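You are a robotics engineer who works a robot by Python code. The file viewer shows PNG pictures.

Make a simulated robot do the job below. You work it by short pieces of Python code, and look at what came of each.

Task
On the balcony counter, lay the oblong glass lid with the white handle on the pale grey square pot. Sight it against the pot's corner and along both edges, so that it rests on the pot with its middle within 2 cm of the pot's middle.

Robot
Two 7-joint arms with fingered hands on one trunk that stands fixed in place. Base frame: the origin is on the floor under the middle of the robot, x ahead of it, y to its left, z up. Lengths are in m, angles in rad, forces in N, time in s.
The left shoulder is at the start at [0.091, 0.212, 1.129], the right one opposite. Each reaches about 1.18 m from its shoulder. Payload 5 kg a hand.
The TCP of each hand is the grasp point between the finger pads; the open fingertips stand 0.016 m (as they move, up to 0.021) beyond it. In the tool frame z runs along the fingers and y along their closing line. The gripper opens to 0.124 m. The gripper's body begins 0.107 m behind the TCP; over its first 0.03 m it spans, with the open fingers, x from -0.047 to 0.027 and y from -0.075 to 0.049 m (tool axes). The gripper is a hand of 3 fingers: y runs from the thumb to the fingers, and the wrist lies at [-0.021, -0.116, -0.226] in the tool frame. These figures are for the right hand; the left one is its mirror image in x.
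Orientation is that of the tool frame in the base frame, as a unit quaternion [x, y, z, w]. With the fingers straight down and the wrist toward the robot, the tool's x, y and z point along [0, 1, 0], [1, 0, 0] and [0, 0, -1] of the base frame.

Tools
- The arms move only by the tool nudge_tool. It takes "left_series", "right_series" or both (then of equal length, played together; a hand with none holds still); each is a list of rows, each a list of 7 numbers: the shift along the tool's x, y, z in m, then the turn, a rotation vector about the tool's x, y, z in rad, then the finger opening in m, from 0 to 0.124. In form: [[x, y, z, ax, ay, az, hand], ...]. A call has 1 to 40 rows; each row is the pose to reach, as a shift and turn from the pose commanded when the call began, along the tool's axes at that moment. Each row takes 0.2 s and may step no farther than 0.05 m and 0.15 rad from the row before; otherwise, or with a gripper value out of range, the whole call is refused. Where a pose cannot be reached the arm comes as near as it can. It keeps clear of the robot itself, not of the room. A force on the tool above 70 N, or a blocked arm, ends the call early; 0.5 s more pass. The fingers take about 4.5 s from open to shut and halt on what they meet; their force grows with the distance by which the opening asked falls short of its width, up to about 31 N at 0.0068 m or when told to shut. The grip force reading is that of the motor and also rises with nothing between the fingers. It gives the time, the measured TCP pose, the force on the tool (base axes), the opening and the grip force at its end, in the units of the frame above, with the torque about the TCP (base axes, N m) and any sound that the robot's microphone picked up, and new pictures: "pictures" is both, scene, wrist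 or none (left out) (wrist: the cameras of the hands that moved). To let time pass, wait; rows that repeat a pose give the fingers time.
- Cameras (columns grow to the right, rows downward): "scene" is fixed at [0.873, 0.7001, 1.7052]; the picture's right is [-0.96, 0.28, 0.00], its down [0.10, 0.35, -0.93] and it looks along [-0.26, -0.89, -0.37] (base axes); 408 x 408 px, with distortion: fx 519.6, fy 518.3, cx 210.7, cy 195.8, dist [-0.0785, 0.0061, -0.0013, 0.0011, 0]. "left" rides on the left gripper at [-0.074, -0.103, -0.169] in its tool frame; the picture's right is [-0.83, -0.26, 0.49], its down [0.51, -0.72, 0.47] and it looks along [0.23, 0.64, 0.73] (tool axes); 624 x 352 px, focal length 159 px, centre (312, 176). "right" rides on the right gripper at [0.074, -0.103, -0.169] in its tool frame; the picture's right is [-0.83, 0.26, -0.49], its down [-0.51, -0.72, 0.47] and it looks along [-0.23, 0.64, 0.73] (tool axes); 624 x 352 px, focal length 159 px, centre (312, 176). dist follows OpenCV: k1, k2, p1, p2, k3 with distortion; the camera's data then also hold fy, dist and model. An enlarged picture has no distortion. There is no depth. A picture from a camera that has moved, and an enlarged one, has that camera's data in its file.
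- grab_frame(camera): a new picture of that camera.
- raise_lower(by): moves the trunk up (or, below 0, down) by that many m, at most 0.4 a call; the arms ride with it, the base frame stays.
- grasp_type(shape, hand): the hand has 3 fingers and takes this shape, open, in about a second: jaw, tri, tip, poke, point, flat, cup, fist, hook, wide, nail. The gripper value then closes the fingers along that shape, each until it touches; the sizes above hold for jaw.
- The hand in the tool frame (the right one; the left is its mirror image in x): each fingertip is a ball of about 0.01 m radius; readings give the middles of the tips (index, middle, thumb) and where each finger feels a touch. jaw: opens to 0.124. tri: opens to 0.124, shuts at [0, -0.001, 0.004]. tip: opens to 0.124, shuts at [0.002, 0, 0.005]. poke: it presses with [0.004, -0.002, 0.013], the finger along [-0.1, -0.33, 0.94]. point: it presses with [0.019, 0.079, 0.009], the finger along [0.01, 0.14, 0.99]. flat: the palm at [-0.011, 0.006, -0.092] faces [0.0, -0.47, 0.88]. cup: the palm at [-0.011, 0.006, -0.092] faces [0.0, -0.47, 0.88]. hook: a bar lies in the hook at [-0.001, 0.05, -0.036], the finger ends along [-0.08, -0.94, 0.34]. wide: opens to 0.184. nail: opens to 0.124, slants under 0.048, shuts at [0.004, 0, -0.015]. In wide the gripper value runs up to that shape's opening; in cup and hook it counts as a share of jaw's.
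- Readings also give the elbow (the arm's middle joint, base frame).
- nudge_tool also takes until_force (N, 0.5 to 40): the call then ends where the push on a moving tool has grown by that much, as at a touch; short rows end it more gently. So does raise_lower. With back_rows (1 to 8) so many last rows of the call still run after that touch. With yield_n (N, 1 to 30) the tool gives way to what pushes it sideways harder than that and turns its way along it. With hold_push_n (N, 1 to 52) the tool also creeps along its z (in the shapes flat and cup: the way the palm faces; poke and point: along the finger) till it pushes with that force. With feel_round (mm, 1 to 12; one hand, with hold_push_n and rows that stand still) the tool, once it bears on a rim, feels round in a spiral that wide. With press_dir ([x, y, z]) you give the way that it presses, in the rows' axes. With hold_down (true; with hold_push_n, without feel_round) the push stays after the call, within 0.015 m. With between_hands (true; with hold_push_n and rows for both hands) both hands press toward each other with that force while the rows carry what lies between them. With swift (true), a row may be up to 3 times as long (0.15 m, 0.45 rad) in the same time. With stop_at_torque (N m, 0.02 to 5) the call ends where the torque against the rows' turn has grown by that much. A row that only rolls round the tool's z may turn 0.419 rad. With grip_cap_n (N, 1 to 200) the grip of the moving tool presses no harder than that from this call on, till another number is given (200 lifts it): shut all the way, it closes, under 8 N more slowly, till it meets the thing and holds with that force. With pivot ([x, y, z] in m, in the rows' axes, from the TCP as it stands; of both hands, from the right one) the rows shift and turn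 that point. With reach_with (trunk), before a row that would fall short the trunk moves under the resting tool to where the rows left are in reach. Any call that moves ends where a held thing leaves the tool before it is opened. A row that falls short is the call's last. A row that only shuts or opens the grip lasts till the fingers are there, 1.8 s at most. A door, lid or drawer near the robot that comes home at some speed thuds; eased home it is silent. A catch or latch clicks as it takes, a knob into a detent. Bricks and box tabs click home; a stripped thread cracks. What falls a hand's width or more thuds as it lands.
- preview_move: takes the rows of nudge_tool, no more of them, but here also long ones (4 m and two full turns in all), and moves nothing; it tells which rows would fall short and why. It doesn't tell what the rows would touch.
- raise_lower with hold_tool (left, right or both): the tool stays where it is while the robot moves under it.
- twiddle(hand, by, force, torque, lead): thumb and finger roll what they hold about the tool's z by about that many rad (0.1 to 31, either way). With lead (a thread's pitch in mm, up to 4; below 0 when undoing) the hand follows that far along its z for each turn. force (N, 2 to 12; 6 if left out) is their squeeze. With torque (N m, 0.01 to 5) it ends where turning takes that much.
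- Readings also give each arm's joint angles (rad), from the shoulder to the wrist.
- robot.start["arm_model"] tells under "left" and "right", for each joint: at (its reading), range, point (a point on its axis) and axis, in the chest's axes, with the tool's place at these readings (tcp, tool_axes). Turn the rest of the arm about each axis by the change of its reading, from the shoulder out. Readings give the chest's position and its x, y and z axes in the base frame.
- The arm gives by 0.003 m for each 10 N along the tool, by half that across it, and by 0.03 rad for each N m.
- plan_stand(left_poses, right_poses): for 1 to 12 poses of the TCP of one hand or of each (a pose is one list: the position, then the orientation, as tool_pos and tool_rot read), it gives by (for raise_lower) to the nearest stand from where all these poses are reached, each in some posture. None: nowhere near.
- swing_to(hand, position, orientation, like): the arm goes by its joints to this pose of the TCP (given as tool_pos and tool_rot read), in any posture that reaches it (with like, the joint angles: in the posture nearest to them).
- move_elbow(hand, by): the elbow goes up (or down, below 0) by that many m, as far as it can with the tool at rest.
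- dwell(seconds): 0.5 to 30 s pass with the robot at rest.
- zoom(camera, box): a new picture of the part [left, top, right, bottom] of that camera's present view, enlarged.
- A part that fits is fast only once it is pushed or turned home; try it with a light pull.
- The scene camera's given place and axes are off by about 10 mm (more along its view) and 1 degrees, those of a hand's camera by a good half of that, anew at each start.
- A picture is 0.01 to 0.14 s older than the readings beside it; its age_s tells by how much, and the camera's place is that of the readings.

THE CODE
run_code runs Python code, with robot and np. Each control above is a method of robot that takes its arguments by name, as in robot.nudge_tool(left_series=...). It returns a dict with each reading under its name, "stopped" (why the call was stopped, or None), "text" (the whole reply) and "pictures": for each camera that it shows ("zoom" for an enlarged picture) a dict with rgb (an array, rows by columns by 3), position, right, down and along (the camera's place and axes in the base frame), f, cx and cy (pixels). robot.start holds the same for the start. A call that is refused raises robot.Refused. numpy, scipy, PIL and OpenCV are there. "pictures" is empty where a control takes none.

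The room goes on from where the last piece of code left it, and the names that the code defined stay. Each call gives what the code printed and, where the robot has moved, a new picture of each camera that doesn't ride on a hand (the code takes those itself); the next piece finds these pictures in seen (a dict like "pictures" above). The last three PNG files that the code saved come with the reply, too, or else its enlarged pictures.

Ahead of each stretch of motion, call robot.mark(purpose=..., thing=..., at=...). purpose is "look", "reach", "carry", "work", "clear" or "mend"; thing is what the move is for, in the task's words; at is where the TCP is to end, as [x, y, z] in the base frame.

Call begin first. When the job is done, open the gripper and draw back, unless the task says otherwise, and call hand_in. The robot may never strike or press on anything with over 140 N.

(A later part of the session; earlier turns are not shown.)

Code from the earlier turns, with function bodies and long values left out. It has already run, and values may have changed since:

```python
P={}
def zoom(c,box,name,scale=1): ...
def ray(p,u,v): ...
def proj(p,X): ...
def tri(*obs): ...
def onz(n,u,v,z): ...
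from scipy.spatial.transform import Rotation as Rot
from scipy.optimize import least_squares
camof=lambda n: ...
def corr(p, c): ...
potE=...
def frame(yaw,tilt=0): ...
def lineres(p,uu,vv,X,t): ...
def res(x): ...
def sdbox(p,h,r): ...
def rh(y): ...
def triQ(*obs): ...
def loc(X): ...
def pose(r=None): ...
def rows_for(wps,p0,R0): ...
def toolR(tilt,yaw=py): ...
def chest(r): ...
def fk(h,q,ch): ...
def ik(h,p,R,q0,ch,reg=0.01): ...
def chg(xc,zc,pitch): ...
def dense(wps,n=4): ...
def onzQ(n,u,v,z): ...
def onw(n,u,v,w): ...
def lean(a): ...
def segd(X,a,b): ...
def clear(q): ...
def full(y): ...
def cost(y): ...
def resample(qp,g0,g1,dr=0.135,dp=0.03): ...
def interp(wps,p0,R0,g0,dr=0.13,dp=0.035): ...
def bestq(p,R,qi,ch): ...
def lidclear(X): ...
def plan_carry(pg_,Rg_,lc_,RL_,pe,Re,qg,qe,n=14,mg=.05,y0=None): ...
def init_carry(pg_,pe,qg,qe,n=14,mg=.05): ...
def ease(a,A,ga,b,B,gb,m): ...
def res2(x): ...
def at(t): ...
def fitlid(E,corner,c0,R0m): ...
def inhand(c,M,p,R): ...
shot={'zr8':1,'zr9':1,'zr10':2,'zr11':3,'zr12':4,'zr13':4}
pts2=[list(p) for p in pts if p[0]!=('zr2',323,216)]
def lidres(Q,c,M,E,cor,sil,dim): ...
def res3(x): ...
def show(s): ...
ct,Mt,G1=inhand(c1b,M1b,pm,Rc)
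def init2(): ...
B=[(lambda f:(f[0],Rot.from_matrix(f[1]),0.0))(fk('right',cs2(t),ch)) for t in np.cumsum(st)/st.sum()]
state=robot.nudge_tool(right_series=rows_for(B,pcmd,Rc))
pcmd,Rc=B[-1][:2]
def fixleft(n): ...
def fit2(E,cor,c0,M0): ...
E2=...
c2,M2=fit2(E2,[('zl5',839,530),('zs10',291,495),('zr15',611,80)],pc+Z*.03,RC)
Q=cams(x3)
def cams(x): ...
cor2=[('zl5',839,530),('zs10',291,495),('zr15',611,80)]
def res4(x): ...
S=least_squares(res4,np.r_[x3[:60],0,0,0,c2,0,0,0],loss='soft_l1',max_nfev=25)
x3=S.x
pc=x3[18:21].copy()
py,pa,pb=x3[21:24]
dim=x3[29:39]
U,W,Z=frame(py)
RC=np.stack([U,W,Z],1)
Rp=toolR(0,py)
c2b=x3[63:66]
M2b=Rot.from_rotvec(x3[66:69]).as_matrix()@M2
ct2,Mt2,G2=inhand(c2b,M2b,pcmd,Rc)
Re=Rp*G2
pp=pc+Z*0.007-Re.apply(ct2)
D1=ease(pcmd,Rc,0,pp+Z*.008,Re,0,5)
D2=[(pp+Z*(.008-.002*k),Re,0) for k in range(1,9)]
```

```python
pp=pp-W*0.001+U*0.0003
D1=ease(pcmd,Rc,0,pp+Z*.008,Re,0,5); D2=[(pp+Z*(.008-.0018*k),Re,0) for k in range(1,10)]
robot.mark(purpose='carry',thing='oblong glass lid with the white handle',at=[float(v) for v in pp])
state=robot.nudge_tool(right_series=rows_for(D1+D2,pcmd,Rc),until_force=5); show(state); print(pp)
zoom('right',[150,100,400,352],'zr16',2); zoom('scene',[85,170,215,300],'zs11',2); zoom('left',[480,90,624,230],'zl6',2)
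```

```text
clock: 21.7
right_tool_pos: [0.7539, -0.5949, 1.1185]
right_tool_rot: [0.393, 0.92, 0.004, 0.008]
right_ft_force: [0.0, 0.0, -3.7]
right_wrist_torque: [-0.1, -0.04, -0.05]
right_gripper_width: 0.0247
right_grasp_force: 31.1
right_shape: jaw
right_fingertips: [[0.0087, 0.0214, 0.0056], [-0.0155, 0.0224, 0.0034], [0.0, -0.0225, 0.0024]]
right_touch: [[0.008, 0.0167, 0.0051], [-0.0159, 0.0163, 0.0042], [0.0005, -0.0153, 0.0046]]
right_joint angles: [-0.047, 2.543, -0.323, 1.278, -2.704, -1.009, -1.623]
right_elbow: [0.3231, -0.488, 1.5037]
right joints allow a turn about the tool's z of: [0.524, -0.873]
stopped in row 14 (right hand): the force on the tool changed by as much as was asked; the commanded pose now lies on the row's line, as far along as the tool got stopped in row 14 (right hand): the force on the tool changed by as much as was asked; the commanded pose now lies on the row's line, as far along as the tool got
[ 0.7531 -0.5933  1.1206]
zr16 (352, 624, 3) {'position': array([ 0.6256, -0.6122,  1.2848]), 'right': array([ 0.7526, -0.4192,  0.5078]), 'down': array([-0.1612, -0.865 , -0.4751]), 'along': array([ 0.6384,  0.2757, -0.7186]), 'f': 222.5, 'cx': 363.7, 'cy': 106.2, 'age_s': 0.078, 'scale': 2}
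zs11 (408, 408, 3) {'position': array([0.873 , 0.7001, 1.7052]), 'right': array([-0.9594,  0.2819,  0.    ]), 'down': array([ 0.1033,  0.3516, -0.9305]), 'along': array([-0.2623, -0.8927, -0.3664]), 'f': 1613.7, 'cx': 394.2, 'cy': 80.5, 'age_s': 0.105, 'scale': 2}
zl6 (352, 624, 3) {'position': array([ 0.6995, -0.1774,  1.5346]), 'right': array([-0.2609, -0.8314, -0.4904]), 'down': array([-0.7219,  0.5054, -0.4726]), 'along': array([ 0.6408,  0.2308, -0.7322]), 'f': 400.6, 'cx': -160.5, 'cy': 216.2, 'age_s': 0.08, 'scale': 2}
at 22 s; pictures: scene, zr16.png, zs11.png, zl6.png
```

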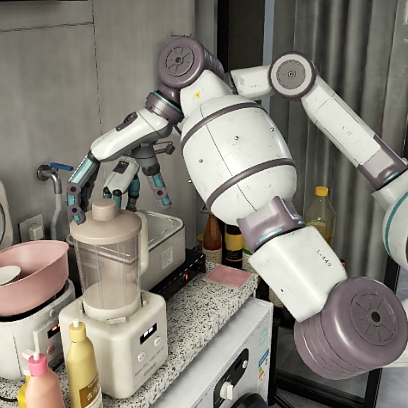

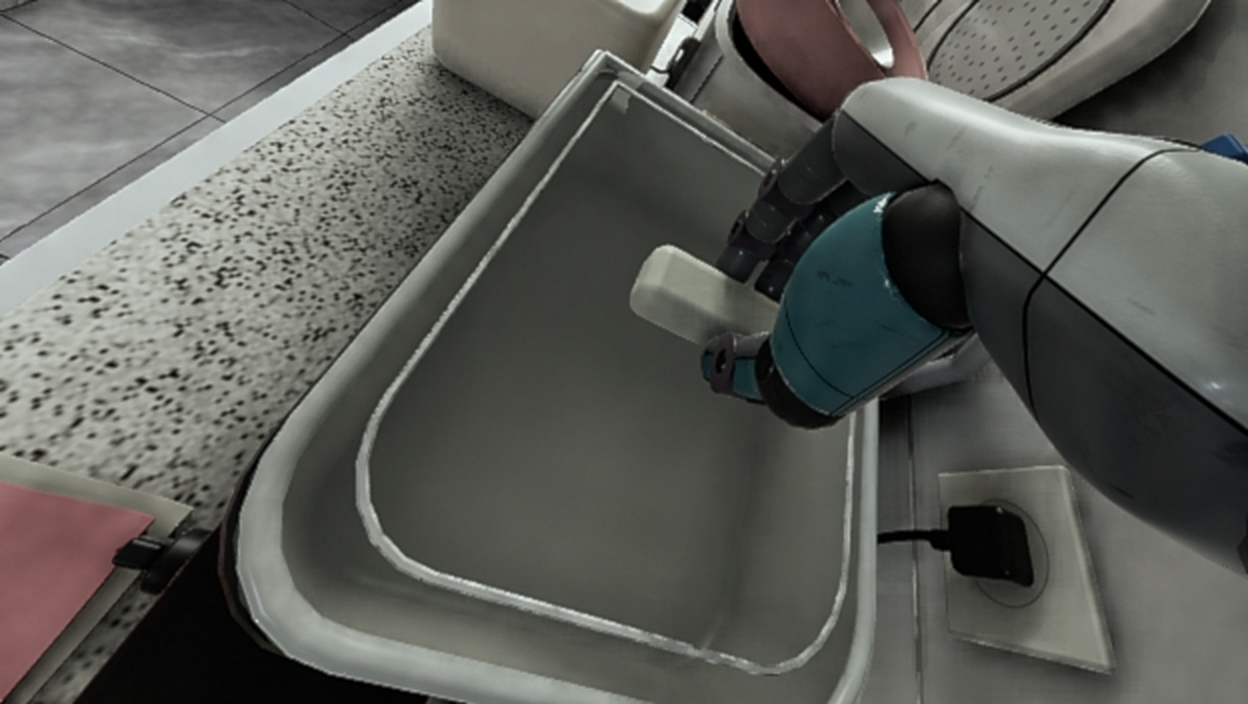

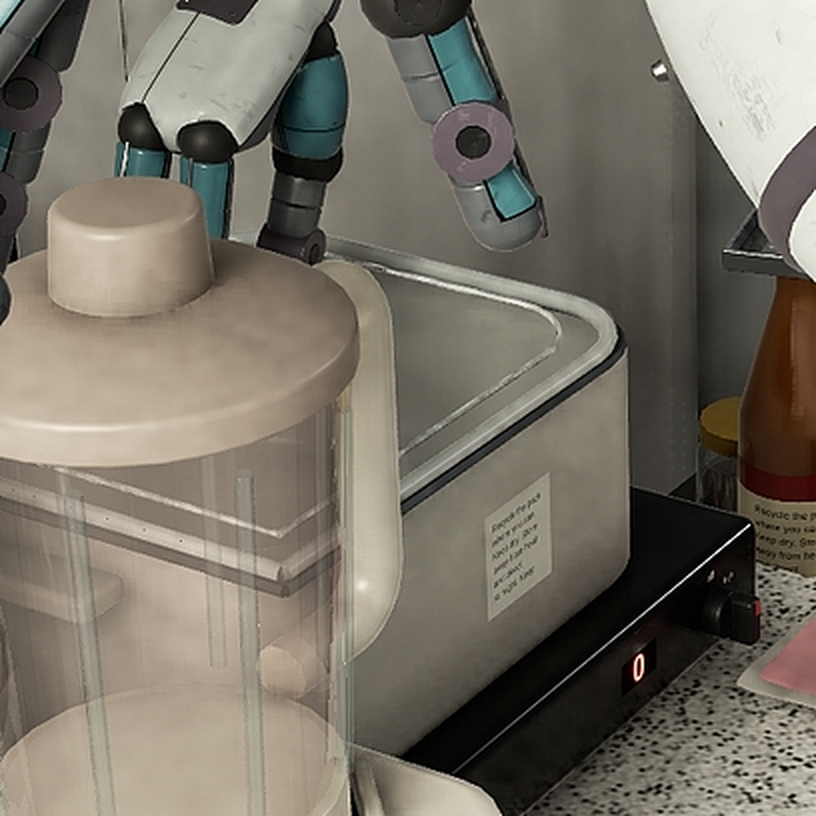

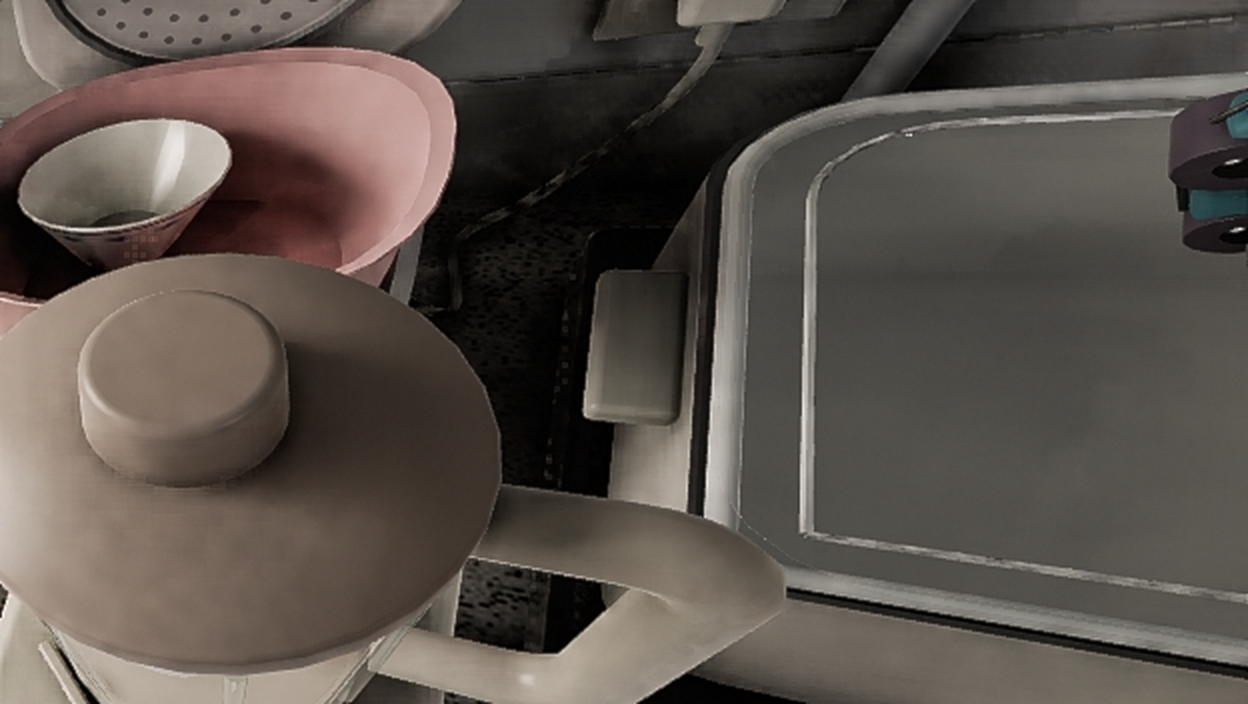

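```python
fixleft('zl6'); shot['zr16']=5
E3={'ibot':[('zl6',1000,562),('zl6',1240,597),('zs11',460,414)],'ileft':[('zl6',810,240),('zl6',807,480),('zs11',200,511)],'itop':[('zl6',1020,121),('zl6',1150,115)],'iright':[('zs11',440,284)],
 'bot':[('zl6',900,594),('zl6',1240,649),('zs11',450,457),('zs11',560,382)],'left':[('zl6',735,240),('zl6',723,480),('zs11',180,543)],'top':[('zl6',1000,96),('zl6',1150,88)],'right':[('zs11',440,268)]}
c3,M3=fit2(E3,[('zl6',807,535),('zs11',282,534)],pc+Z*.005,RC)
p1,R1=pose()
pend=p1+Z*.14-W*.05-U*.02
back=[(p1-Z*.001,R1,.056)]*5+ease(p1,R1,.056,pend,R1*lean(-.1),.07,8)
print(robot.preview_move(right_series=rows_for(back,p1,R1))['text'])
```

```text
[-0.2 -0.   1.2  0.3  0.3  0.1  0.4  0.5  0.3 -0.5 -0.8 -0.6  0.  -0.3
 -0.2 -0.2 -0.9 -0.6 -1.3 -0.1 -0.   0.   0.2 -0.4  0.6]
lid rel pot [-0.0005 -0.0007  0.0048] rot about U,W,Z [-0.0023 -0.0009 -0.0041]
right hand would fall short: row 12, 13 (row 12: joint 2, 5 at its end (1 is at the shoulder); short by 0.019 m and 0.017 rad; another posture of the arm reaches the last pose; with reach_with the robot looks for a place from which the rows are in reach)
right fingertips at the last pose, as now bent (base frame): [[0.715, -0.553, 1.252], [0.732, -0.57, 1.255], [0.688, -0.59, 1.254]]
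at 22 s; pictures: scene
```

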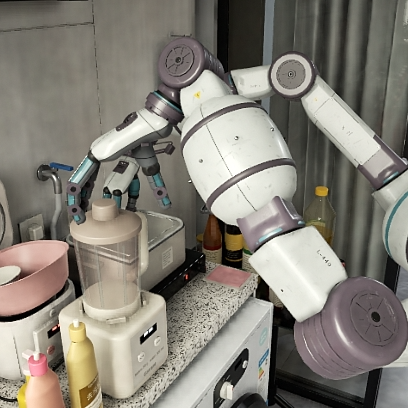

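```python
Rend=R1*Rot.from_rotvec([-.2,-.05,0])
back=[(p1,R1,.056)]*2+ease(p1,R1,.056,pend,Rend,.09,8)
rows=rows_for(back,p1,R1); rows[0]=rows[1]=[0,0,0,0,0,0,.056]
pv=robot.preview_move(right_series=rows)['text']; print(pv)
if pv.startswith('every'):
    robot.mark(purpose='clear',thing='oblong glass lid with the white handle',at=[float(v) for v in pend])
    state=robot.nudge_tool(right_series=rows); show(state)
    zoom('right',[190,130,400,352],'zr17',2); zoom('scene',[85,170,215,300],'zs12',2); zoom('left',[480,90,624,230],'zl7',2)
```

```text
every row is in reach
right fingertips at the last pose, as now bent (base frame): [[0.715, -0.552, 1.256], [0.732, -0.569, 1.259], [0.689, -0.589, 1.249]]
clock: 25.4
right_tool_pos: [0.7038, -0.5732, 1.2599]
right_tool_rot: [0.39, 0.914, 0.086, 0.073]
right_ft_force: [0.3, 0.5, 0.0]
right_wrist_torque: [-0.01, -0.01, 0.0]
right_gripper_width: 0.0893
right_grasp_force: 0.0
right_shape: jaw
right_fingertips: [[0.0081, 0.0537, 0.0051], [-0.0154, 0.0537, 0.0052], [0.0004, -0.0541, 0.0041]]
right_joint angles: [0.276, 2.531, -0.386, 1.41, -2.676, -1.038, -1.621]
right_elbow: [0.2089, -0.4959, 1.5597]
right joints allow a turn about the tool's z of: [0.524, -1.047] None
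zr17 (352, 624, 3) {'position': array([ 0.5471, -0.6069,  1.3974]), 'right': array([ 0.655 , -0.4719,  0.5901]), 'down': array([-0.0622, -0.812 , -0.5803]), 'along': array([ 0.753 ,  0.3435, -0.5613]), 'f': 252.6, 'cx': 339.0, 'cy': 72.9, 'age_s': 0.102, 'scale': 2}
zs12 (408, 408, 3) {'position': array([0.873 , 0.7001, 1.7052]), 'right': array([-0.9594,  0.2819,  0.    ]), 'down': array([ 0.1033,  0.3516, -0.9305]), 'along': array([-0.2623, -0.8927, -0.3664]), 'f': 1613.7, 'cx': 394.2, 'cy': 80.5, 'age_s': 0.096, 'scale': 2}
zl7 (352, 624, 3) {'position': array([ 0.6977, -0.1764,  1.5352]), 'right': array([-0.2633, -0.8301, -0.4917]), 'down': array([-0.7215,  0.5077, -0.4707]), 'along': array([ 0.6403,  0.2308, -0.7326]), 'f': 400.6, 'cx': -160.5, 'cy': 216.2, 'age_s': 0.104, 'scale': 2}
at 25 s; pictures: scene, zr17.png, zs12.png, zl7.png
```

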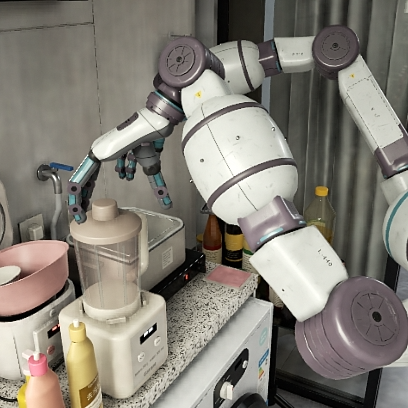

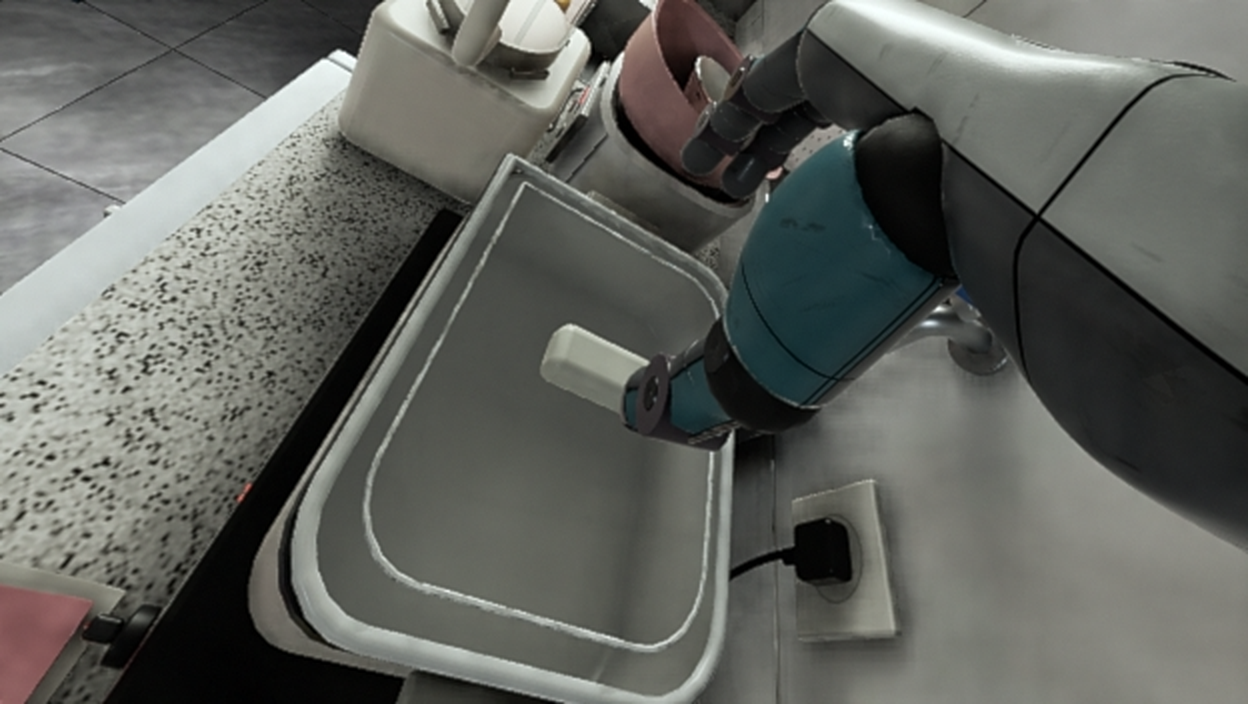

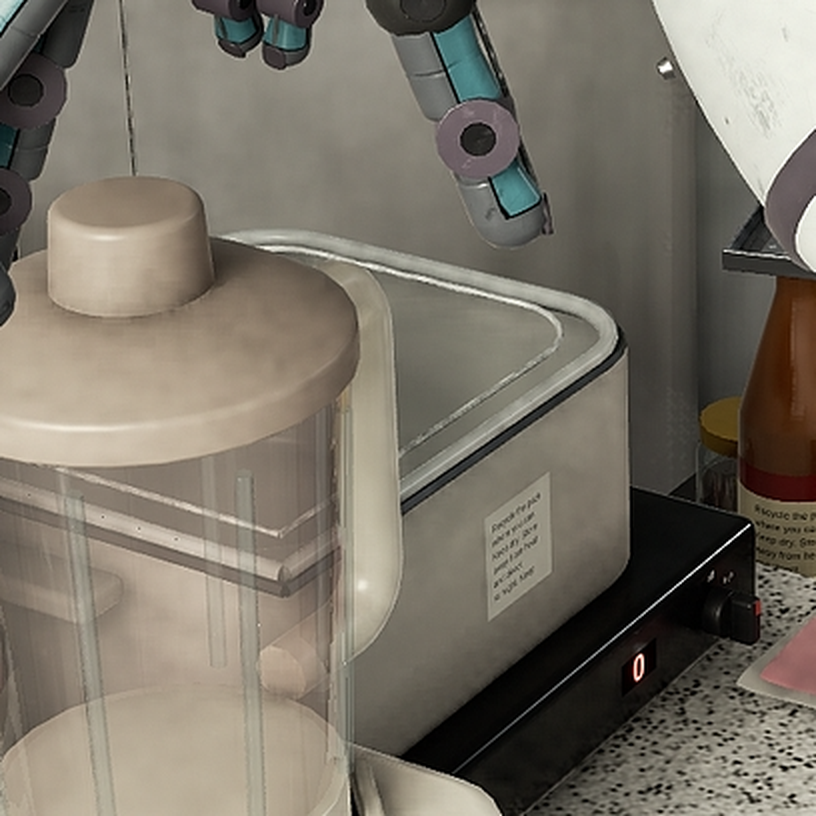

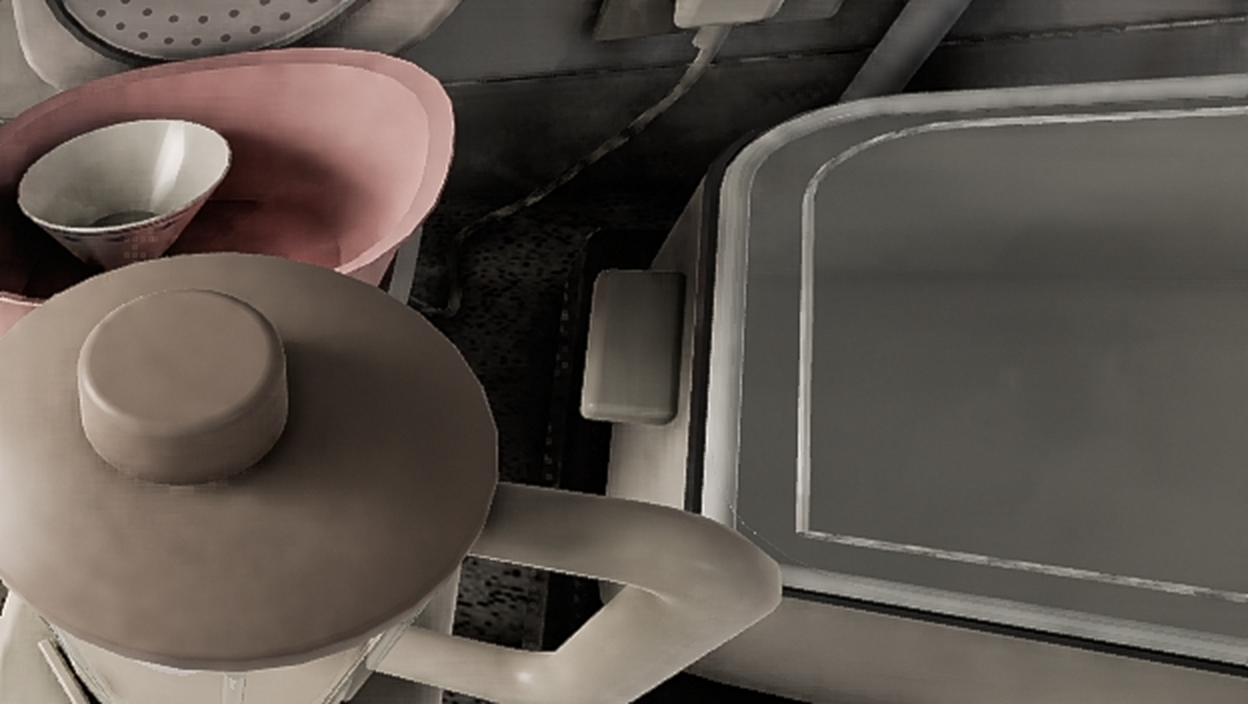

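Request:
hand_in()

```text
Handed in.
```

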